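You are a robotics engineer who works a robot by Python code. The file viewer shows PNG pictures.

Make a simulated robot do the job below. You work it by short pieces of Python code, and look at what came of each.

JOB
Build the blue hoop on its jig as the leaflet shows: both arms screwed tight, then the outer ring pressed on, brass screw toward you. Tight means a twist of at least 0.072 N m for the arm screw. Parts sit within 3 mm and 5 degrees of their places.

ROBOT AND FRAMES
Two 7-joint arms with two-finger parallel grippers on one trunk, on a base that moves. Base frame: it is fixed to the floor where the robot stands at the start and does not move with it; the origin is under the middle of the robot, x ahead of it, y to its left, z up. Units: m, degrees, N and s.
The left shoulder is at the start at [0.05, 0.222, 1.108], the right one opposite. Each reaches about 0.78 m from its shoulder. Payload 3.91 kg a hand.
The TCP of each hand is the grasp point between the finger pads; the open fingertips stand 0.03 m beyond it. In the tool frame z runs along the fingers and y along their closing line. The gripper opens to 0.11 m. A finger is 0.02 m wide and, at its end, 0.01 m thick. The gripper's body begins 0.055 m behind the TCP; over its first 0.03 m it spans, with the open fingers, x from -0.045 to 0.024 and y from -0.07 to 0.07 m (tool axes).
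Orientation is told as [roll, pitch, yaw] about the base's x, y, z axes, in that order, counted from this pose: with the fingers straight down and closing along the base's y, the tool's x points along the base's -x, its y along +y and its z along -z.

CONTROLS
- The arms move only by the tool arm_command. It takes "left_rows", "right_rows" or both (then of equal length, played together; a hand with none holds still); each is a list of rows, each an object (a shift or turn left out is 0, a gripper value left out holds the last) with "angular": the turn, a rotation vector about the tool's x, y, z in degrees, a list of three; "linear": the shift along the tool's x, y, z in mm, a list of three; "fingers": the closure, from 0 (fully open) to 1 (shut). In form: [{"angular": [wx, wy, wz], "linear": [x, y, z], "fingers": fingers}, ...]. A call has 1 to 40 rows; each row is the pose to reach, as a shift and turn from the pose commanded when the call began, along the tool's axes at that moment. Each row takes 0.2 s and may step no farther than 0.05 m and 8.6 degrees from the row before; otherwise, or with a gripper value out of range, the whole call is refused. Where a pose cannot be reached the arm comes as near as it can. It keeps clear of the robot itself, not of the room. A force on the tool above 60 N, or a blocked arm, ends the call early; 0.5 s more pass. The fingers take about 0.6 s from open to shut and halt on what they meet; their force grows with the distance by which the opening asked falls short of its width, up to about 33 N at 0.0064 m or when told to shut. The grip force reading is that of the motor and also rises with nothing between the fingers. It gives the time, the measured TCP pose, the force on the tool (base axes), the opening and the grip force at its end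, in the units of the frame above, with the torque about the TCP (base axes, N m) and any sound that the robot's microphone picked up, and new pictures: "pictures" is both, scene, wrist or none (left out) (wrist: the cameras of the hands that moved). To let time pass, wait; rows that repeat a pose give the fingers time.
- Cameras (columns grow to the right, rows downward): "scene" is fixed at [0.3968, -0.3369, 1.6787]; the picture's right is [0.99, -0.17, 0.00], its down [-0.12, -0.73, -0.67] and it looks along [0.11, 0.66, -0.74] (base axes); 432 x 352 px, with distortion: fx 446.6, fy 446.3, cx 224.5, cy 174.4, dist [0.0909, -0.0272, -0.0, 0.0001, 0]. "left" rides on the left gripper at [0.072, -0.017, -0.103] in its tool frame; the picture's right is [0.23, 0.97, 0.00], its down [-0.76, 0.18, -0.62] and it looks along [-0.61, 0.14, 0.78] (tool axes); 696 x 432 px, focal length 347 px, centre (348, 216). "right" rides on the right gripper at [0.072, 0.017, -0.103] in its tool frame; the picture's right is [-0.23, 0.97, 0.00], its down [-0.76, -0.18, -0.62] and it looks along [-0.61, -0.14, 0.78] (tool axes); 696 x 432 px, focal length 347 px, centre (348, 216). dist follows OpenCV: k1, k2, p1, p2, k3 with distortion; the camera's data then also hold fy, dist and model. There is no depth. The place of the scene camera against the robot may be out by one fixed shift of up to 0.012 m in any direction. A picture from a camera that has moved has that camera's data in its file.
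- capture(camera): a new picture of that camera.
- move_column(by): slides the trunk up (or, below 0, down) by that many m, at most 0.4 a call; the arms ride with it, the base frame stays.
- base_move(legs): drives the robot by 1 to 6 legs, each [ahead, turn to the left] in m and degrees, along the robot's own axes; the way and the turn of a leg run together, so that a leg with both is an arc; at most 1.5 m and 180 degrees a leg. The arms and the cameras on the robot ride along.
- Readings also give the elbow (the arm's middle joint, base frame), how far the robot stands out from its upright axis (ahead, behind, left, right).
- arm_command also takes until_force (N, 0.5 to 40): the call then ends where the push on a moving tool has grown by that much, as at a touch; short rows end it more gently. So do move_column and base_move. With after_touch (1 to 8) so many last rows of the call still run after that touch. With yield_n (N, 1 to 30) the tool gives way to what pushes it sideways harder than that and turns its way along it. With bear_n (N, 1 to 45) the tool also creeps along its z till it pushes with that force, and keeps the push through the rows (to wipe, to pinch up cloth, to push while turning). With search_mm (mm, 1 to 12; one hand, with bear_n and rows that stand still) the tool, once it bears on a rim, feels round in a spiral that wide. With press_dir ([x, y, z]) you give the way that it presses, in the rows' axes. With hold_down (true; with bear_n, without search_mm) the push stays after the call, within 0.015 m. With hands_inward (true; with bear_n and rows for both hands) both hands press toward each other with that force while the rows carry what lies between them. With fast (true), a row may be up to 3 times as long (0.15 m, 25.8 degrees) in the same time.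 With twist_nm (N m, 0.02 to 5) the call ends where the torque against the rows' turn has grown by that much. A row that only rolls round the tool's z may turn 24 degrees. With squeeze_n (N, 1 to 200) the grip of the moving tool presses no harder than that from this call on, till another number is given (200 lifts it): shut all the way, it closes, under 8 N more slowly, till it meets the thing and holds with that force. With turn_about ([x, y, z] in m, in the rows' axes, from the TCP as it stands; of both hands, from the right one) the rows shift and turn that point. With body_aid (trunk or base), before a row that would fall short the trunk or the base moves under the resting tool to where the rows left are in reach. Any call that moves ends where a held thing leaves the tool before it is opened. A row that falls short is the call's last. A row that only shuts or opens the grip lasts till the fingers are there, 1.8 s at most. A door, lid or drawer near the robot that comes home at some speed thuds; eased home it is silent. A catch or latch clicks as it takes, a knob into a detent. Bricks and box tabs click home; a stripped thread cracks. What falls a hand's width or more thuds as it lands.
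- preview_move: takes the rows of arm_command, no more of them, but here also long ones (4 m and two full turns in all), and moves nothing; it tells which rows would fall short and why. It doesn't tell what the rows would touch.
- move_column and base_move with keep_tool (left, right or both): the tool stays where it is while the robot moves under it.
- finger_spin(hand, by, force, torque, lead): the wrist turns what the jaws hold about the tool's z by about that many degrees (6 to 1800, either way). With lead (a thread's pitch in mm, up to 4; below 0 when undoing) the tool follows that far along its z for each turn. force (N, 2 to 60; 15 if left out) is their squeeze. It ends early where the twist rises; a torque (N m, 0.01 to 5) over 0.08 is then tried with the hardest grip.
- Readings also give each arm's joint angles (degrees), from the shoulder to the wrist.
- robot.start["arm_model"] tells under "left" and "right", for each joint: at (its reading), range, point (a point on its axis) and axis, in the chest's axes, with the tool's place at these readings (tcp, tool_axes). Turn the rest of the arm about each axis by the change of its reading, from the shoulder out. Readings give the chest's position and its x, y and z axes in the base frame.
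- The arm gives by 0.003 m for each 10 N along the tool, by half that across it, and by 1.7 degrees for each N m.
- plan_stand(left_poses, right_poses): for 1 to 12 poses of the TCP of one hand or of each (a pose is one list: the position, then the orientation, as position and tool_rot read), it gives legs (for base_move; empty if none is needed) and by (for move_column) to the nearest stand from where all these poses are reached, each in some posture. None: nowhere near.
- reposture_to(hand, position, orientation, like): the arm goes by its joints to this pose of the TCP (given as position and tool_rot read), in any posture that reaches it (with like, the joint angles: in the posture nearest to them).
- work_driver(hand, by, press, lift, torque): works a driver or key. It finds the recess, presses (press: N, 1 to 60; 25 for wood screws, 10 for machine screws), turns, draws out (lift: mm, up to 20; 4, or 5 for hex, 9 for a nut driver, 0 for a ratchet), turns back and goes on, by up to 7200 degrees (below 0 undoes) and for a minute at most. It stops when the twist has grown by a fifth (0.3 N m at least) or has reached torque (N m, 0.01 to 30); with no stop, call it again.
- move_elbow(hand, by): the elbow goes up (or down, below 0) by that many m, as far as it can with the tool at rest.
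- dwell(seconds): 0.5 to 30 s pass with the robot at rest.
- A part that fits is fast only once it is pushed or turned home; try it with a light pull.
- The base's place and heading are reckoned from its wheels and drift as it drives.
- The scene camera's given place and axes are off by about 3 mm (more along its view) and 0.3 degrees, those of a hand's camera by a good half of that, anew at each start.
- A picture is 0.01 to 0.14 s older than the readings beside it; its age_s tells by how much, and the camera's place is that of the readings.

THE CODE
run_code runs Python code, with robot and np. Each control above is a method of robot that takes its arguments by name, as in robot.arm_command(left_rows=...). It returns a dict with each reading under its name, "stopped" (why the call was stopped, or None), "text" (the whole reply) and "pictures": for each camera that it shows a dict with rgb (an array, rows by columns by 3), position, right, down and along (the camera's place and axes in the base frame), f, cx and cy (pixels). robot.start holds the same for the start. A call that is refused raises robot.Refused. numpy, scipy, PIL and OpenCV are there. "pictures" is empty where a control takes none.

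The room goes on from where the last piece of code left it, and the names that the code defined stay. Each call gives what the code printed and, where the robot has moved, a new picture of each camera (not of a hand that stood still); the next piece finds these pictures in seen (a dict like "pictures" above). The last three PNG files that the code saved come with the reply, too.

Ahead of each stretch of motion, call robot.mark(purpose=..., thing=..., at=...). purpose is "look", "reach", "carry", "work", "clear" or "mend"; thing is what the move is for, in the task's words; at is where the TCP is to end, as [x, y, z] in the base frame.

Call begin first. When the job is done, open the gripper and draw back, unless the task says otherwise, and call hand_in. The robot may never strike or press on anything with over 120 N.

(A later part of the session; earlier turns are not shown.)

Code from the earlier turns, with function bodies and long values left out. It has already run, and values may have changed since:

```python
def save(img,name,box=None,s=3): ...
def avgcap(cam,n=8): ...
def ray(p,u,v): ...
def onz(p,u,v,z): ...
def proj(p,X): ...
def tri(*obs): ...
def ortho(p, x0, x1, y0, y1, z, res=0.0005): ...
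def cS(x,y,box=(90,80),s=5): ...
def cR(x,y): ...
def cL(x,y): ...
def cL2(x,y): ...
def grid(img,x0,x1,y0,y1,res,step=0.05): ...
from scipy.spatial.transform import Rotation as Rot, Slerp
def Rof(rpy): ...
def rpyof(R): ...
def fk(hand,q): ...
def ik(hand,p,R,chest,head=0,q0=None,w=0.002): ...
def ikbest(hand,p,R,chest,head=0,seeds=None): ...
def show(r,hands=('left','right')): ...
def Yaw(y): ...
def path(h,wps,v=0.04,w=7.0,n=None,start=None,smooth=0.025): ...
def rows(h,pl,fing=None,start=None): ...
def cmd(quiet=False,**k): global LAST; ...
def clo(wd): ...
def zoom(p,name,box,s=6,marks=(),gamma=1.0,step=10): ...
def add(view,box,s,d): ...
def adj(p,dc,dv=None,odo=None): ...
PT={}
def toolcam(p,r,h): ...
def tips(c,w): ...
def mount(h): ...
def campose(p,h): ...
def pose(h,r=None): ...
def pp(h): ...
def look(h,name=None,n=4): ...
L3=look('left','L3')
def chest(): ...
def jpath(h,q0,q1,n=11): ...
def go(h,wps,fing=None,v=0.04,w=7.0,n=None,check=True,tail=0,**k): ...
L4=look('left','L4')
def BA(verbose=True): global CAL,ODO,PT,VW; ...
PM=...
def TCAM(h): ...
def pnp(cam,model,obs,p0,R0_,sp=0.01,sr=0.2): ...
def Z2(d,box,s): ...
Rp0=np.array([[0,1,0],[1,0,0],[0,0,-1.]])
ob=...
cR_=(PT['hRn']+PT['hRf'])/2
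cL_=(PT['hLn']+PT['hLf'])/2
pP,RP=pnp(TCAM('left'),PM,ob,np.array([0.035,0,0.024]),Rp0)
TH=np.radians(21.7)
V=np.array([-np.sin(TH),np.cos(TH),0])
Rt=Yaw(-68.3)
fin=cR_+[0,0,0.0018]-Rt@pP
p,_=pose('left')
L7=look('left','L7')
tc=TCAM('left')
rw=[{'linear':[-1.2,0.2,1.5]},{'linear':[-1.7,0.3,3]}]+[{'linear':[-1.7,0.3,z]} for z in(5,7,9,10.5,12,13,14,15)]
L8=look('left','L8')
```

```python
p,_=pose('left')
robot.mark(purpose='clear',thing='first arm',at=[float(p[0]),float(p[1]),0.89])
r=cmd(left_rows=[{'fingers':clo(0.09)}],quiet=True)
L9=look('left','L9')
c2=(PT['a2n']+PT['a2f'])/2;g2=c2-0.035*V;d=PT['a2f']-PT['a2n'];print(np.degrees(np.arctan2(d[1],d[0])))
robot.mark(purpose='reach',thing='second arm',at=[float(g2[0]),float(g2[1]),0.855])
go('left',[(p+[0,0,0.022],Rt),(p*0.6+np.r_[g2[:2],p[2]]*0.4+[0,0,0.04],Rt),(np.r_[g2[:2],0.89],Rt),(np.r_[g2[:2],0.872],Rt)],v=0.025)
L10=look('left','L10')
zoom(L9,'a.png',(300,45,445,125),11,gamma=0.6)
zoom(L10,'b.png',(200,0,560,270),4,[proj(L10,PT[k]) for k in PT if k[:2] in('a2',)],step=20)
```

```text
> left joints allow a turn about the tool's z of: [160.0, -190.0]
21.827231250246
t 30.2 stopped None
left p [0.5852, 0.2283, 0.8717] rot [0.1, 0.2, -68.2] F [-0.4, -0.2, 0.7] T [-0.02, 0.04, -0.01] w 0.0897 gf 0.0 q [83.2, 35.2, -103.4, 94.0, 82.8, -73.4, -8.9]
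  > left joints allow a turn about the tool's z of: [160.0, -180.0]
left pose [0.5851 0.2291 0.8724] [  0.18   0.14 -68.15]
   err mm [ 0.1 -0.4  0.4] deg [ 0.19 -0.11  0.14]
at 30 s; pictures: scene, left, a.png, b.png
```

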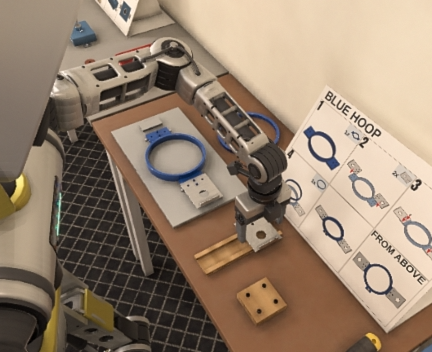

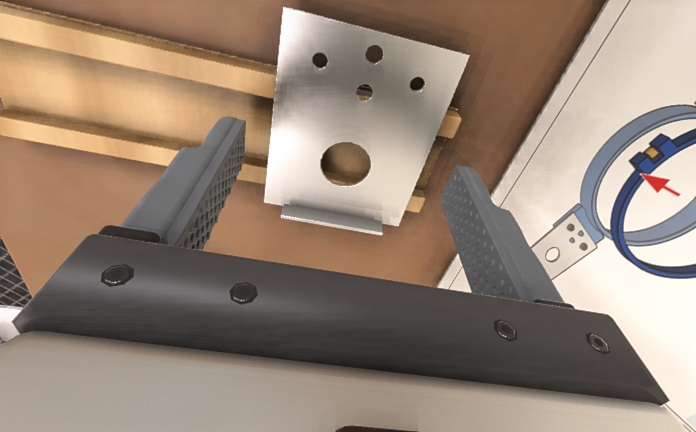

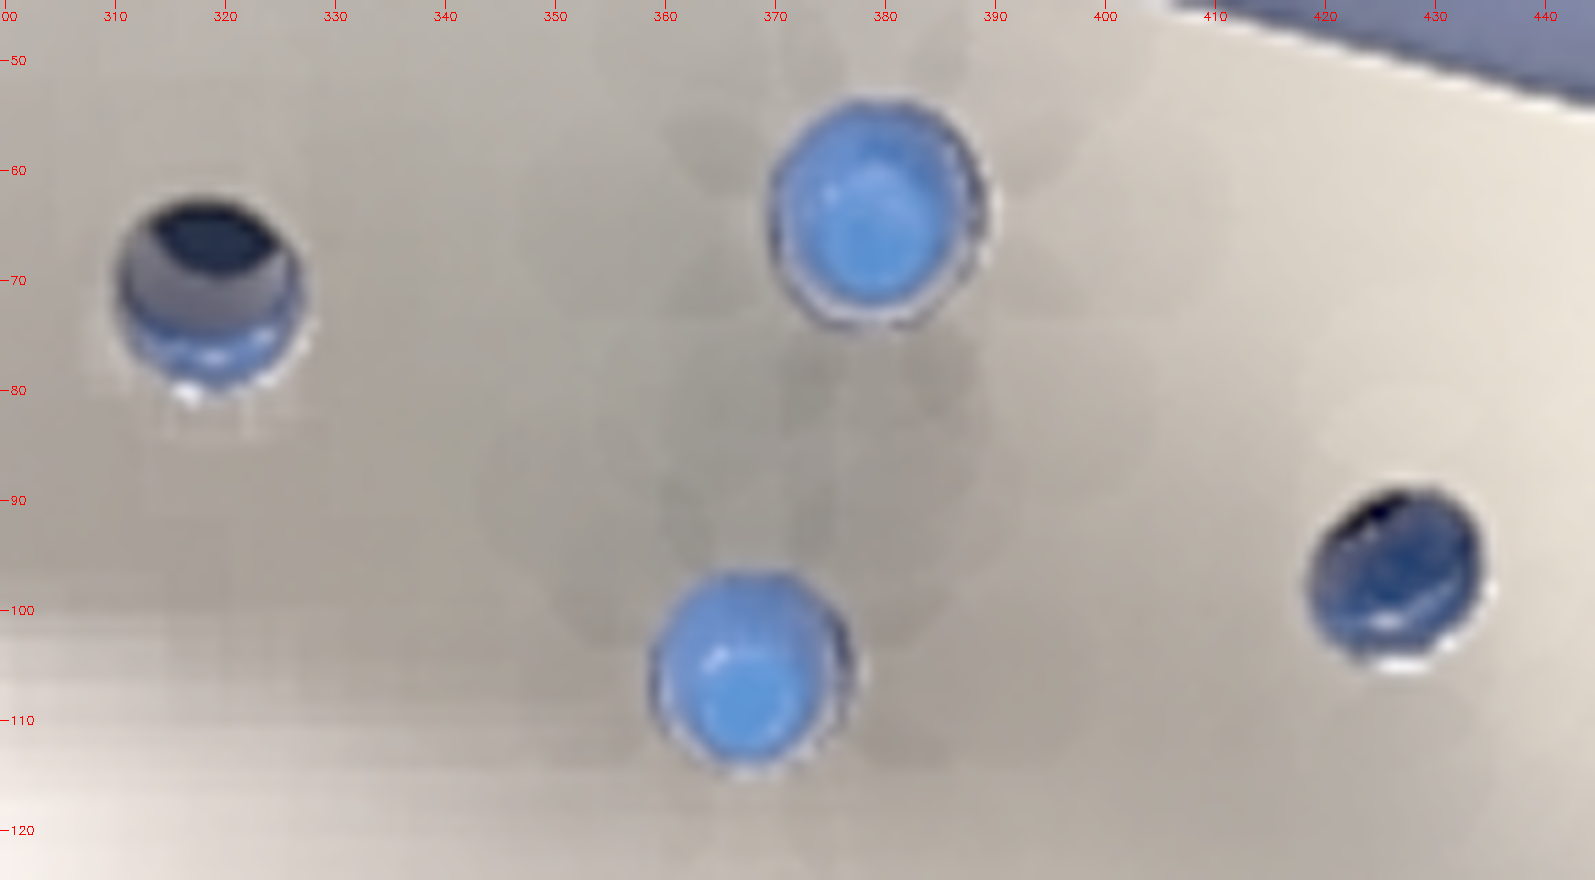

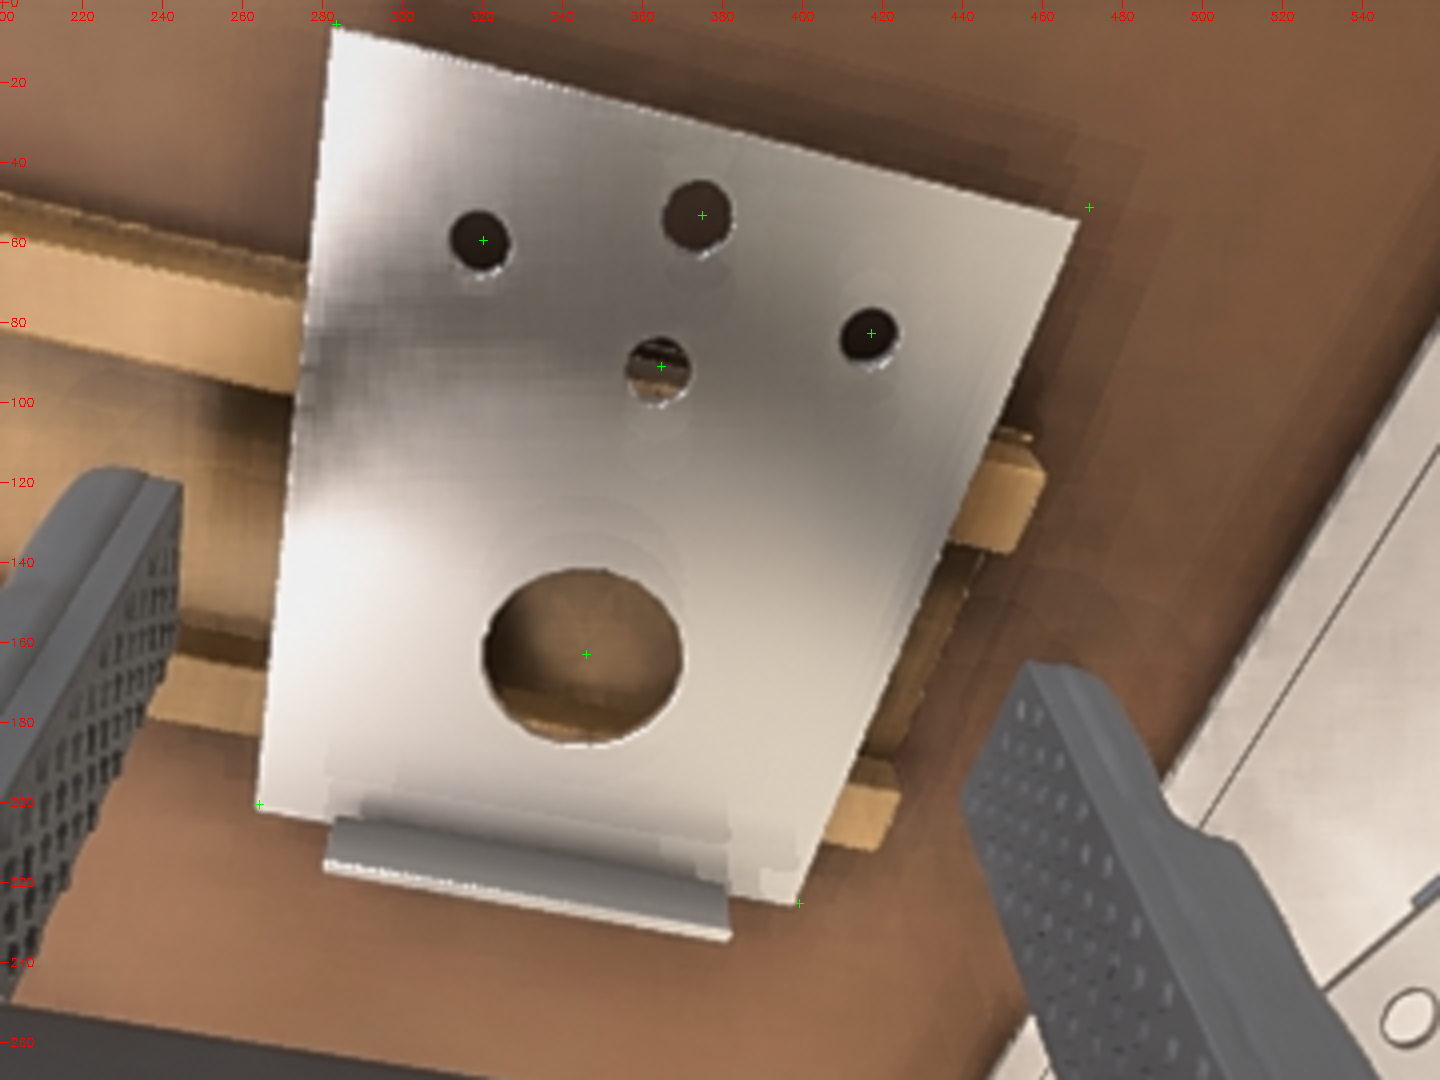

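```python
rw=[{'linear':[0.3,0,z]} for z in(3.5,9,14,17)]
r=cmd(left_rows=rw,until_force=4)
if r['stopped'] is None:
    r=cmd(left_rows=[{'fingers':clo(0.062)}]);pp('left')
L11=look('left','L11')
zoom(L11,'a.png',(200,0,560,270),4,step=20)
zoom(L4,'b.png',(540,80,696,320),6,step=20)
zoom(L3,'c.png',(580,180,696,400),6,step=20)
```

```text
t 31.4 stopped None
left p [0.585, 0.23, 0.8543] rot [0.1, 0.2, -68.2] F [0.5, 0.9, -0.4] T [-0.01, 0.02, -0.01] w 0.0897 gf 0.0 q [81.2, 34.5, -103.9, 92.3, 81.3, -71.7, -9.3]
  > left joints allow a turn about the tool's z of: [160.0, -180.0]
t 32.0 stopped None
left p [0.5851, 0.2301, 0.8544] rot [0.0, -0.2, -68.1] F [0.6, -0.5, -0.3] T [0.05, -0.03, 0.0] w 0.0714 gf 29.7 q [81.1, 34.8, -103.7, 92.3, 81.5, -71.4, -9.6]
  > left joints allow a turn about the tool's z of: [160.0, -180.0]
left pose [0.5863 0.2305 0.8535] [  0.01  -0.22 -68.14]
at 32 s; pictures: scene, left, a.png, b.png, c.png
```

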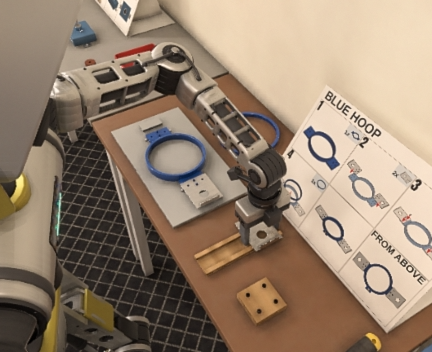

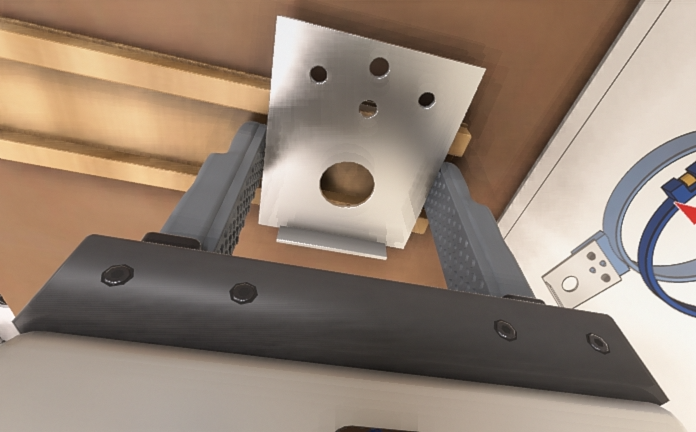

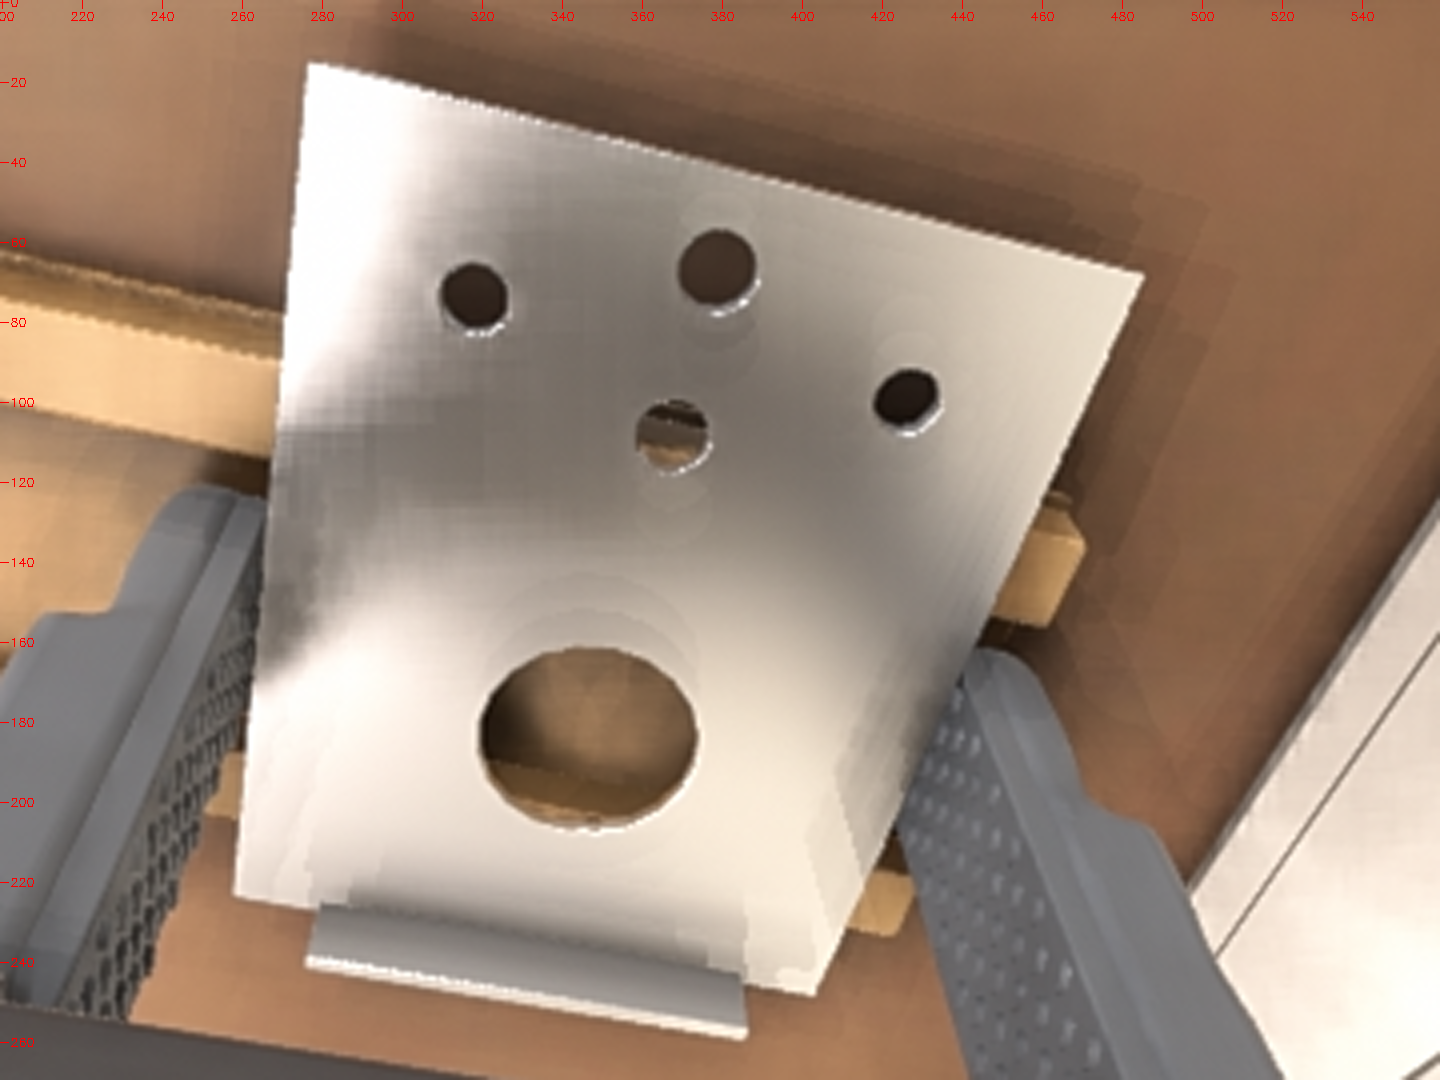

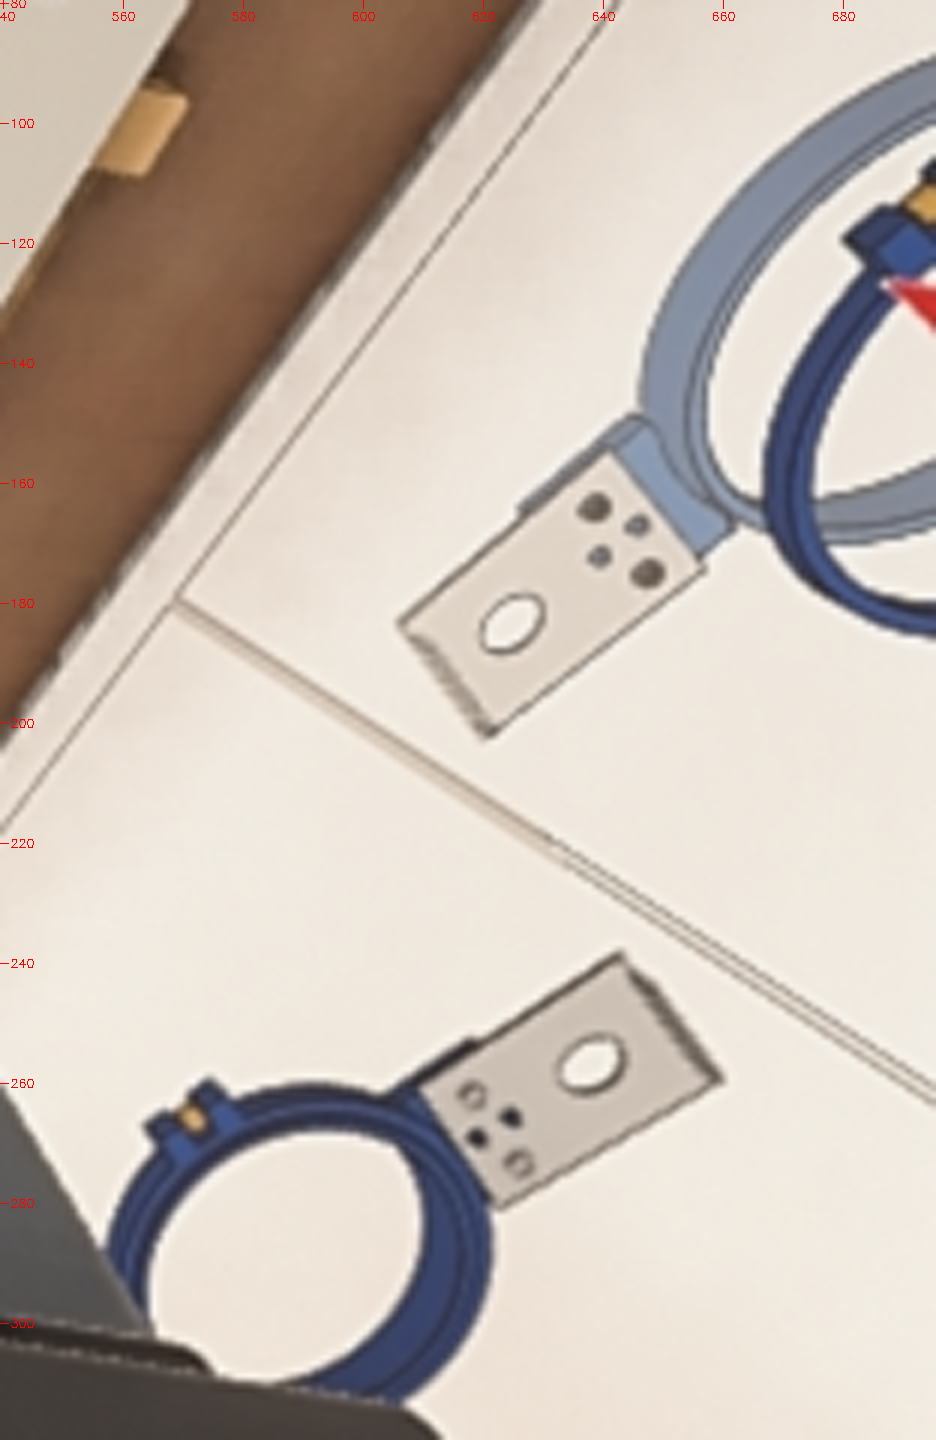

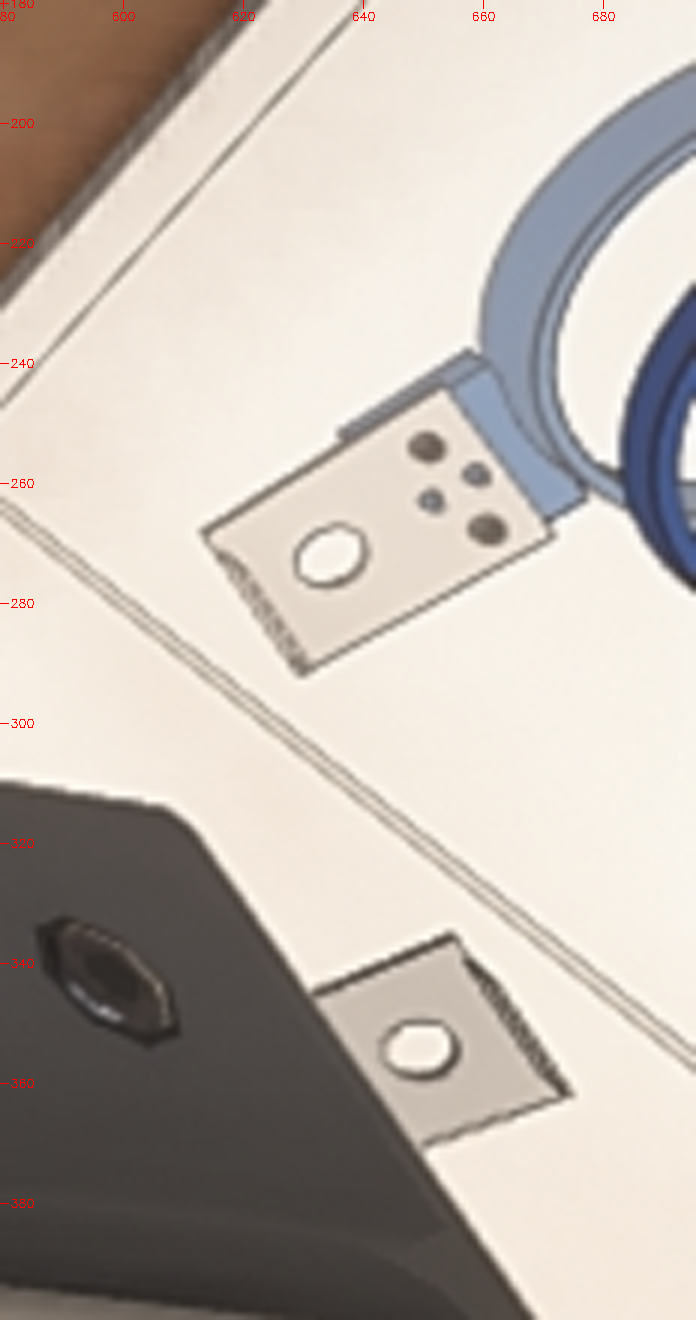

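```python
ob=Z2({'n':(475,299),'f':(908,402),'pi':(719,272),'po':(673,436),'big':(588,739),'cin':(308,62),'cif':(1145,274),'con':(234,895),'cof':(816,996)},(200,0),4)
pP,RP=pnp(TCAM('left'),PM,ob,np.array([0.035,0,0.024]),Rp0)
print(pP,np.degrees(Rot.from_matrix(RP@Rp0.T).as_rotvec()))
Rl=Yaw(111.7);fin=cL_+[0,0,0.0018]-Rl@pP;print(fin)
robot.mark(purpose='carry',thing='second arm onto the left tab',at=[float(x) for x in fin])
p,_=pose('left')
go('left',[(p+[0,0,0.025],Rt),([0.55,0.28,0.91],Yaw(-45)),([0.46,0.45,0.925],Yaw(30)),(fin+[0.004,-0.008,0.05],Yaw(107)),(fin+[0,0,0.032],Rl),(fin+[0,0,0.015],Rl)],v=0.03,w=8)
L12=look('left','L12')
zoom(L12,'a.png',(200,0,560,270),4,[proj(L12,PT[k]) for k in PT if k[1] in 'L'],step=20)
zoom(L12,'b.png',(300,45,445,125),11,gamma=0.6)
```

```text
pnp res [ 0.   0.1 -0.2 -0.1 -0.2 -0.4  0.  -0.1  0.2  1.4  0.1 -0.2  0.   0.3
  0.1 -0.1  0.  -0.3]
[0.0352 0.0005 0.0226] [-0.0781  0.0624  0.0717]
[0.3697 0.6238 0.8614]
t 37.7 stopped None
left p [0.3684, 0.6236, 0.8802] rot [0.1, -0.3, 111.5] F [-1.2, 0.2, -0.2] T [0.02, -0.03, 0.0] w 0.0714 gf 29.4 q [87.7, 106.8, -109.5, 103.0, 85.3, -68.9, 107.2]
  > left joints allow a turn about the tool's z of: [280.0, -60.0]
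left pose [0.3675 0.6241 0.8805] [  0.12  -0.31 111.57]
   err mm [-2.2  0.2  4.2] deg [ 0.25  0.23 -0.13]
at 38 s; pictures: scene, left, a.png, b.png
```

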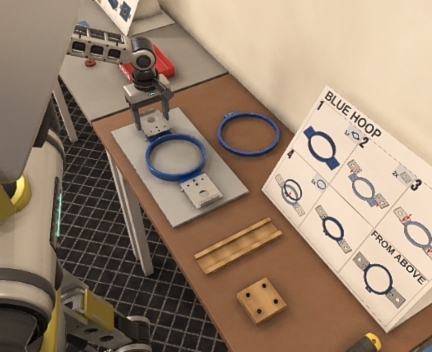

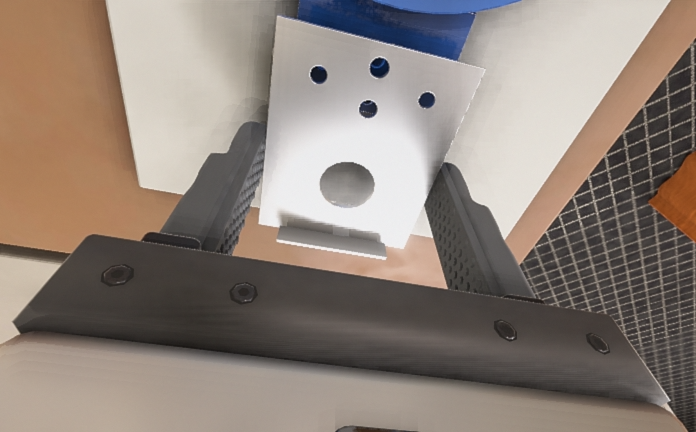

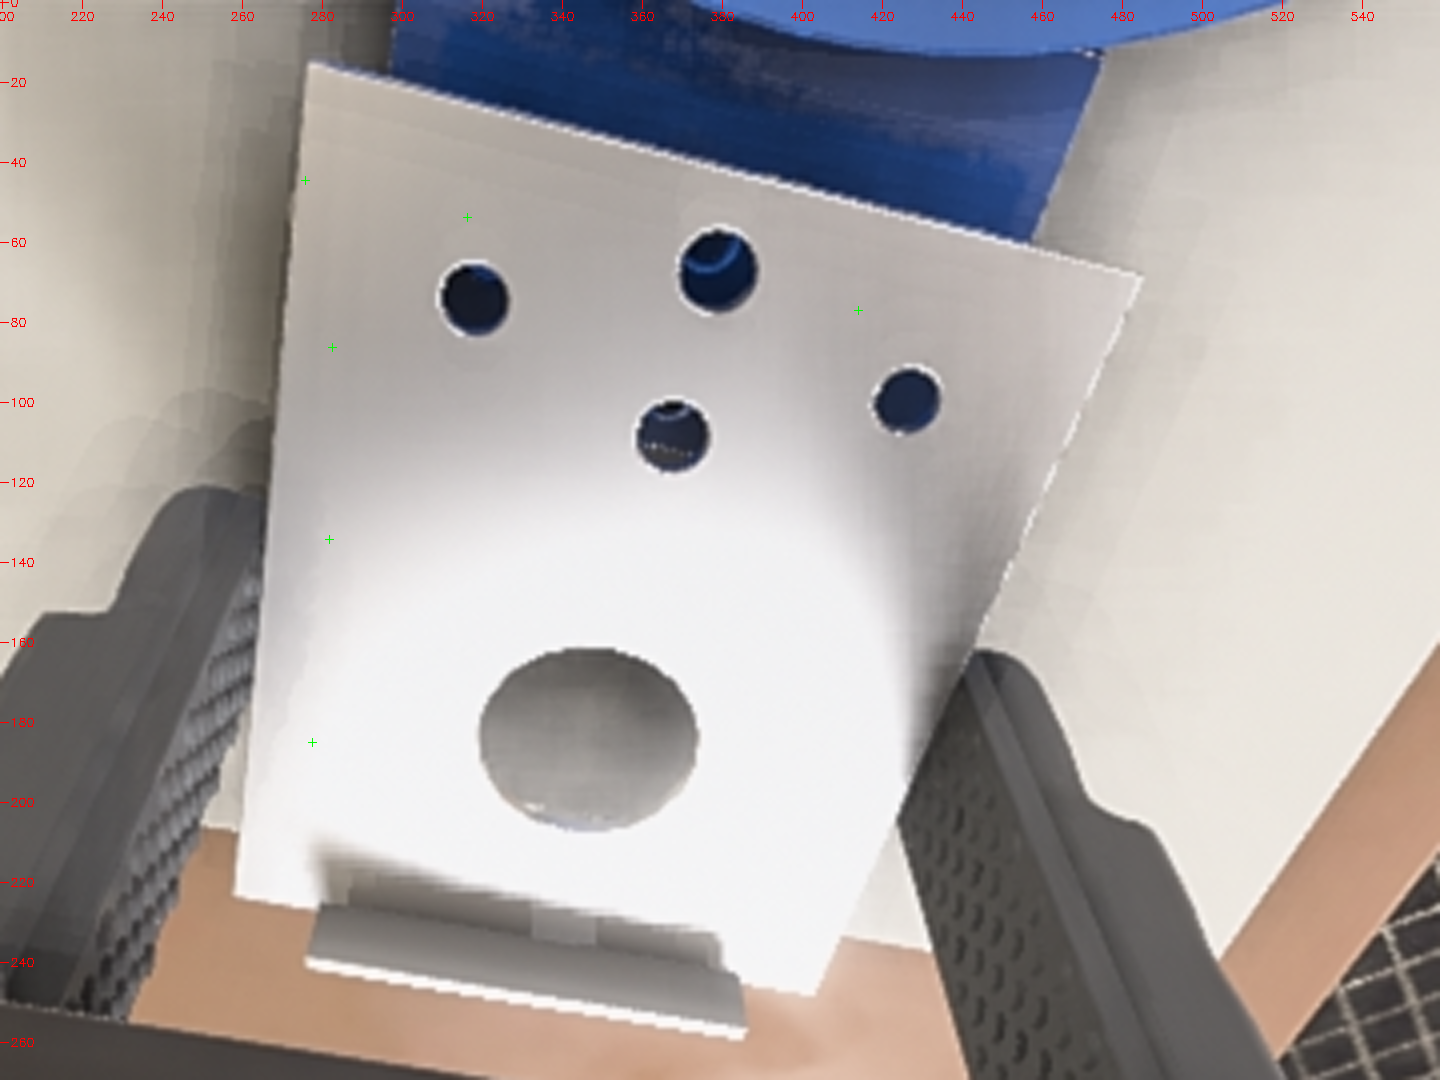

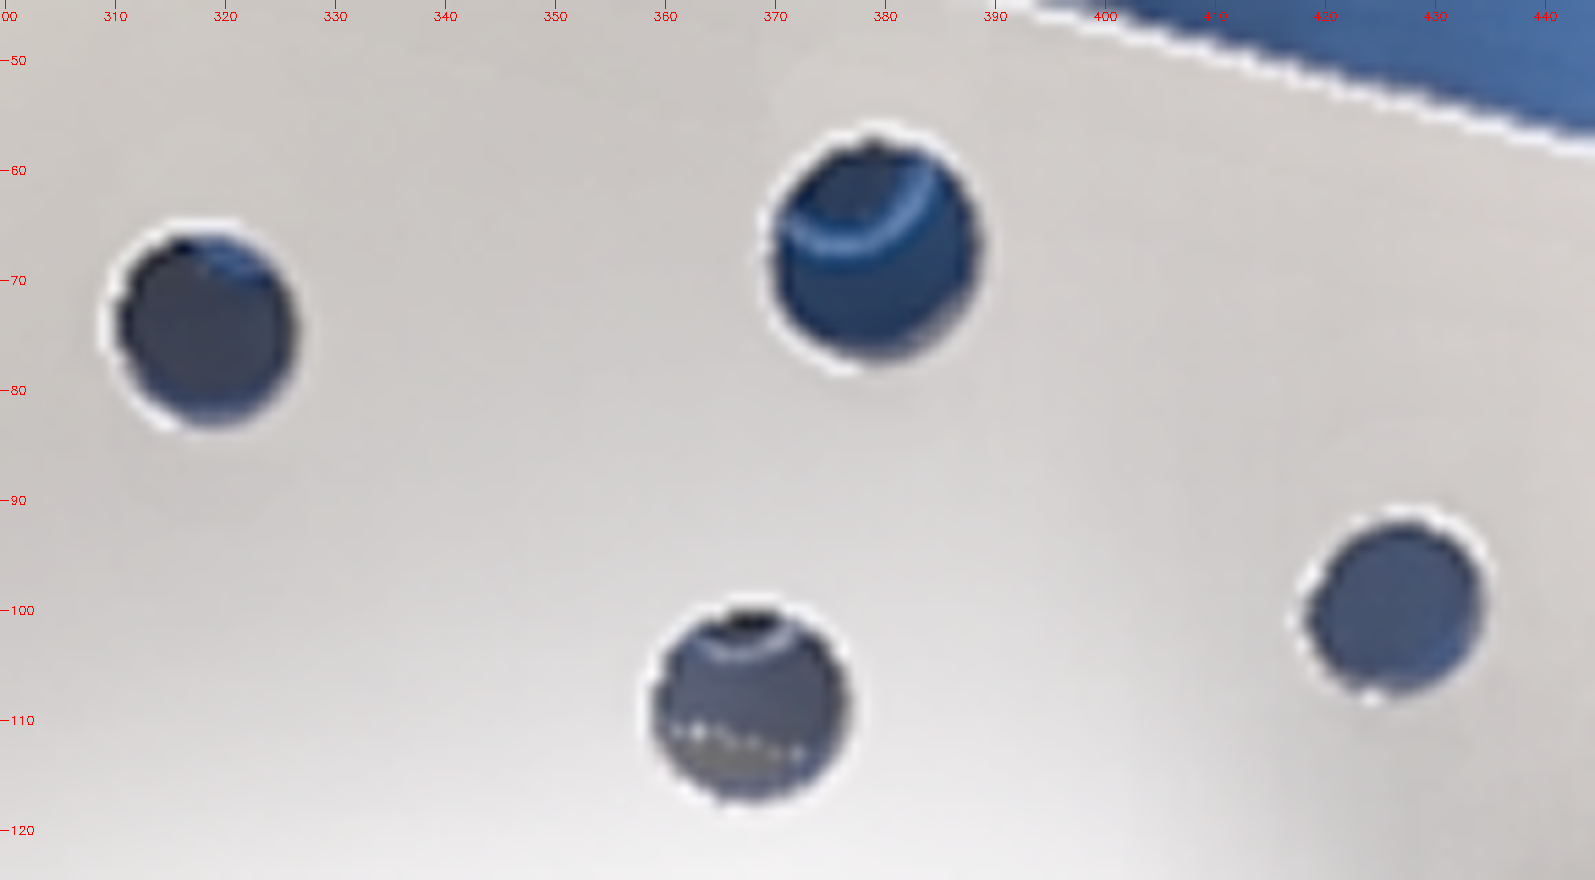

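```python
o=[]
for k,uv_ in (('pi',(377,60.6)),('po',(367,98))):
    X=onz(tc,*uv_,pP[2]+0.015);o.append((X-(pP+RP@PM[k]))*1000);print(k,o[-1])
o=np.mean(o,0)
rw=[{'linear':[float(o[0]*a),float(o[1]*a),z]} for a,z in((0.5,2.5),(1,6.5),(1,9.5))]
r=cmd(left_rows=rw);pp('left')
L13=look('left','L13')
zoom(L13,'b.png',(300,45,445,125),11,gamma=0.6)
```

```text
pi [-1.6048  0.6814 15.0077]
po [-1.3501  0.6608 14.9914]
t 38.7 stopped None
left p [0.3686, 0.6263, 0.8702] rot [0.1, -0.2, 111.4] F [0.3, -0.5, -0.5] T [0.01, 0.01, 0.02] w 0.0714 gf 29.7 q [87.1, 106.0, -110.8, 101.9, 85.4, -67.0, 106.9]
  > left joints allow a turn about the tool's z of: [280.0, -60.0]
left pose [0.3688 0.6253 0.871 ] [  0.06  -0.28 111.44]
at 39 s; pictures: scene, left, b.png
```

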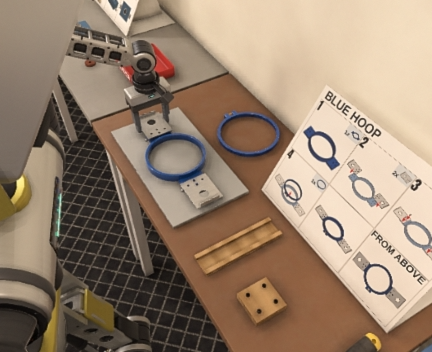

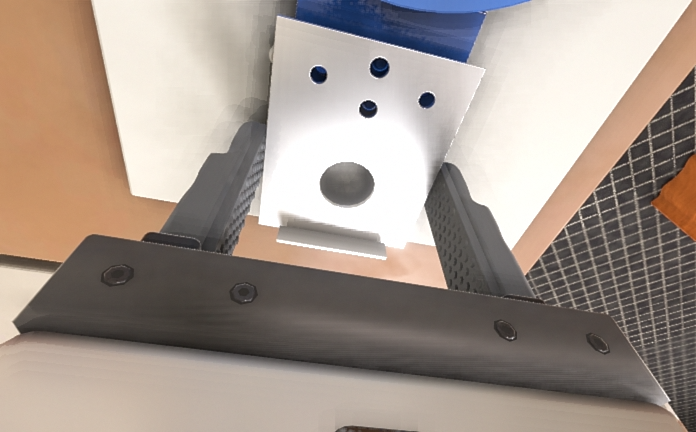

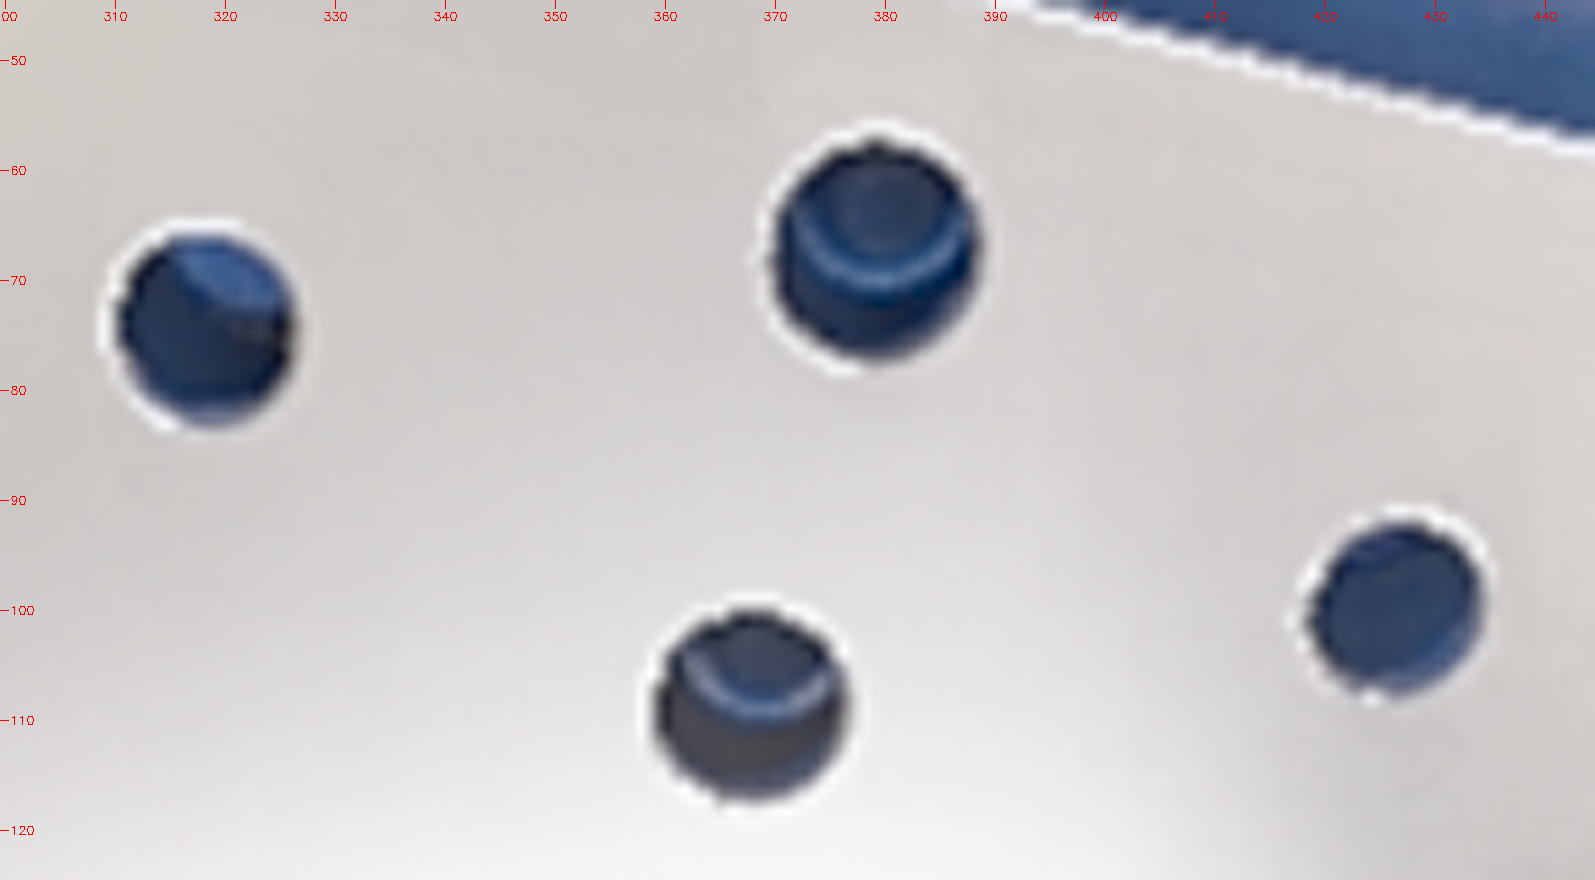

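```python
o=[]
for k,uv_ in (('pi',(379.6,63.5)),('po',(368.6,102.8))):
    X=onz(tc,*uv_,pP[2]+0.0055);o.append((X-(pP+RP@PM[k]))*1000);print(k,o[-1])
o=np.mean(o,0)
rw=[{'linear':[float(o[0]),float(o[1]),z]} for z in(1.5,3.5,5.5,7,8.5,9.5,10.5,11.5,12.5)]
r=cmd(left_rows=rw,until_force=4);pp('left')
L14=look('left','L14')
zoom(L14,'b.png',(300,45,445,125),11,gamma=0.6)
```

```text
pi [-0.1129  0.5893  5.5077]
po [0.2192 0.4697 5.4914]
t 40.6 stopped stopped in row 7 (left hand): the force on the tool changed by as much as was asked; the commanded pose now lies on the row's line, as far along as the tool got
left p [0.368, 0.6255, 0.8619] rot [0.1, -0.2, 111.4] F [0.3, 0.8, 0.8] T [-0.07, -0.01, 0.0] w 0.0714 gf 29.4 q [86.4, 105.2, -112.1, 101.2, 85.6, -64.9, 107.0]
  > left joints allow a turn about the tool's z of: [280.0, -60.0]
  > stopped in row 7 (left hand): the force on the tool changed by as much as was asked; the commanded pose now lies on the row's line, as far along as the tool got
left pose [0.3691 0.6252 0.863 ] [  0.05  -0.18 111.45]
at 41 s; pictures: scene, left, b.png
```

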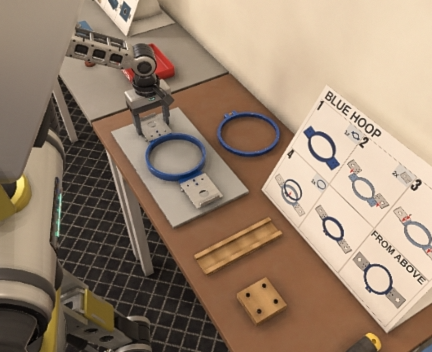

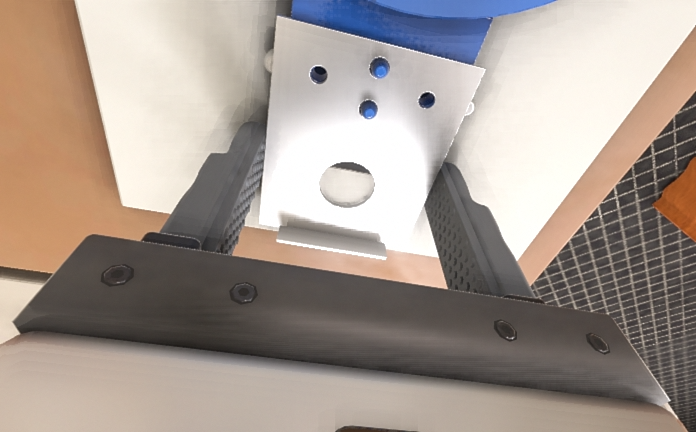

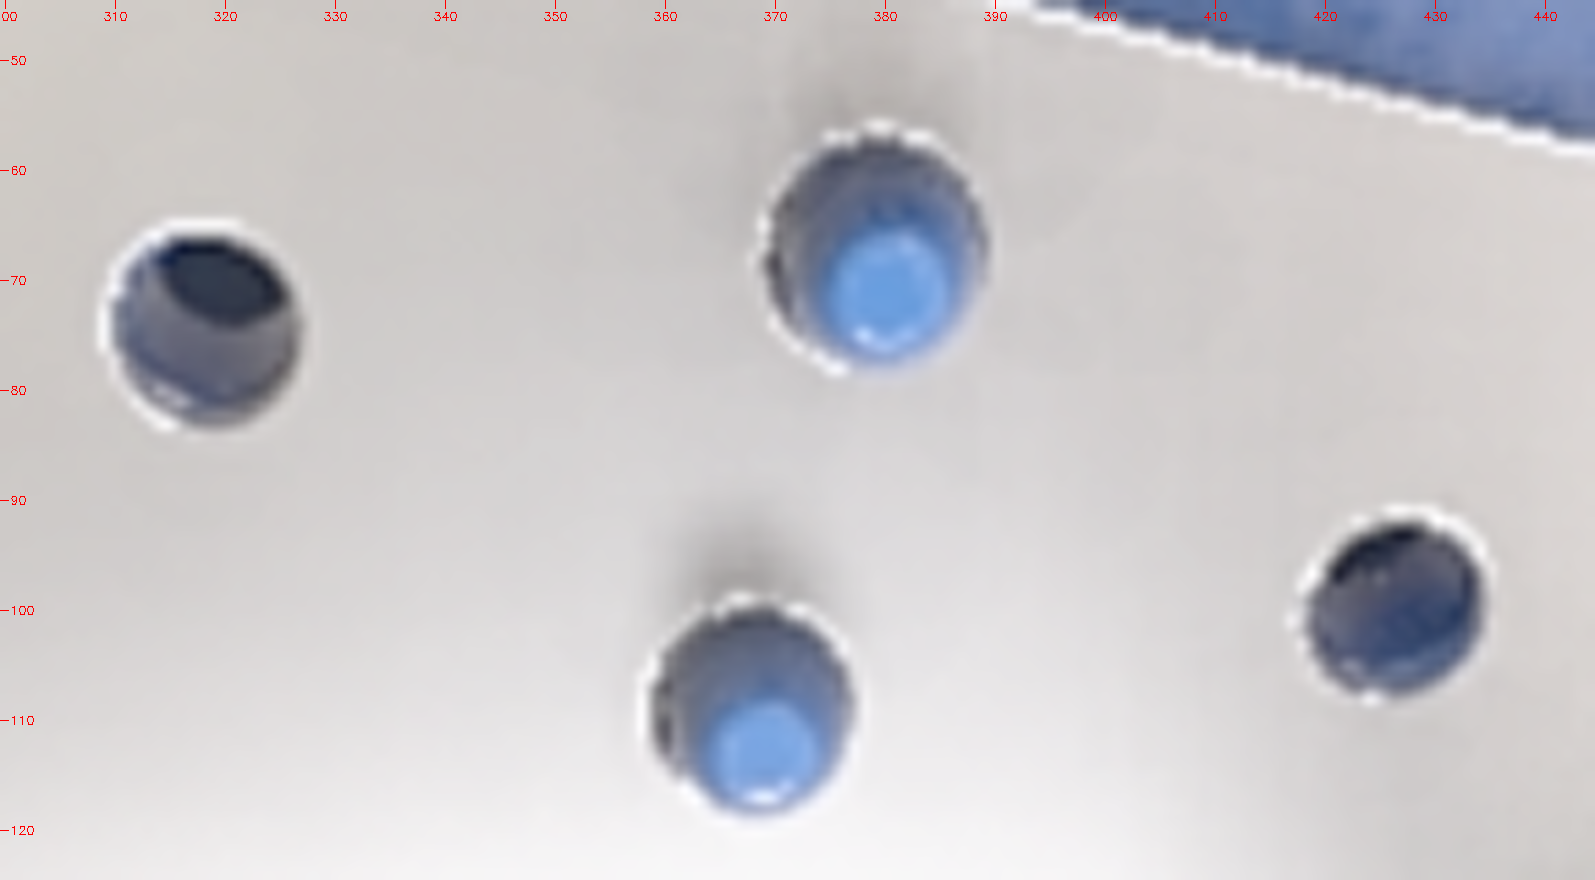

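```python
p,_=pose('left')
robot.mark(purpose='clear',thing='second arm',at=[float(p[0]),float(p[1]),0.9])
r=cmd(left_rows=[{'fingers':clo(0.09)}],quiet=True)
L15=look('left','L15')
s=PT['sNL'];Rs=Yaw(21.7)
robot.mark(purpose='reach',thing='first screw',at=[float(s[0]),float(s[1]),0.866])
go('left',[(p+[0,0,0.025],Rl),(p+[0.015,-0.035,0.06],Yaw(104)),([0.50,0.15,0.92],Yaw(30)),(np.r_[s[:2],0.888],Rs)],v=0.04,fing=lambda i,n:None if i<4 else clo(0.024))
L16=look('left','L16')
zoom(L15,'a.png',(300,45,445,125),11,gamma=0.6)
zoom(L16,'b.png',(220,40,460,240),6,[proj(L16,PT[k]) for k in PT if k[0] in 'sw'],step=20)
```

```text
> left joints allow a turn about the tool's z of: [280.0, -60.0]
t 45.2 stopped None
left p [0.5243, 0.0771, 0.8865] rot [0.2, -0.1, 21.4] F [1.0, 0.0, -0.3] T [0.01, -0.02, 0.0] w 0.0234 gf 0.0 q [82.6, 13.9, -100.6, 95.9, 81.4, -78.7, 103.8]
  > left joints allow a turn about the tool's z of: [270.0, -70.0]
left pose [0.5249 0.076  0.8868] [ 0.05 -0.06 21.54]
   err mm [-1.8 -2.  -1.2] deg [ 0.07 -0.04 -0.16]
at 45 s; pictures: scene, left, a.png, b.png
```

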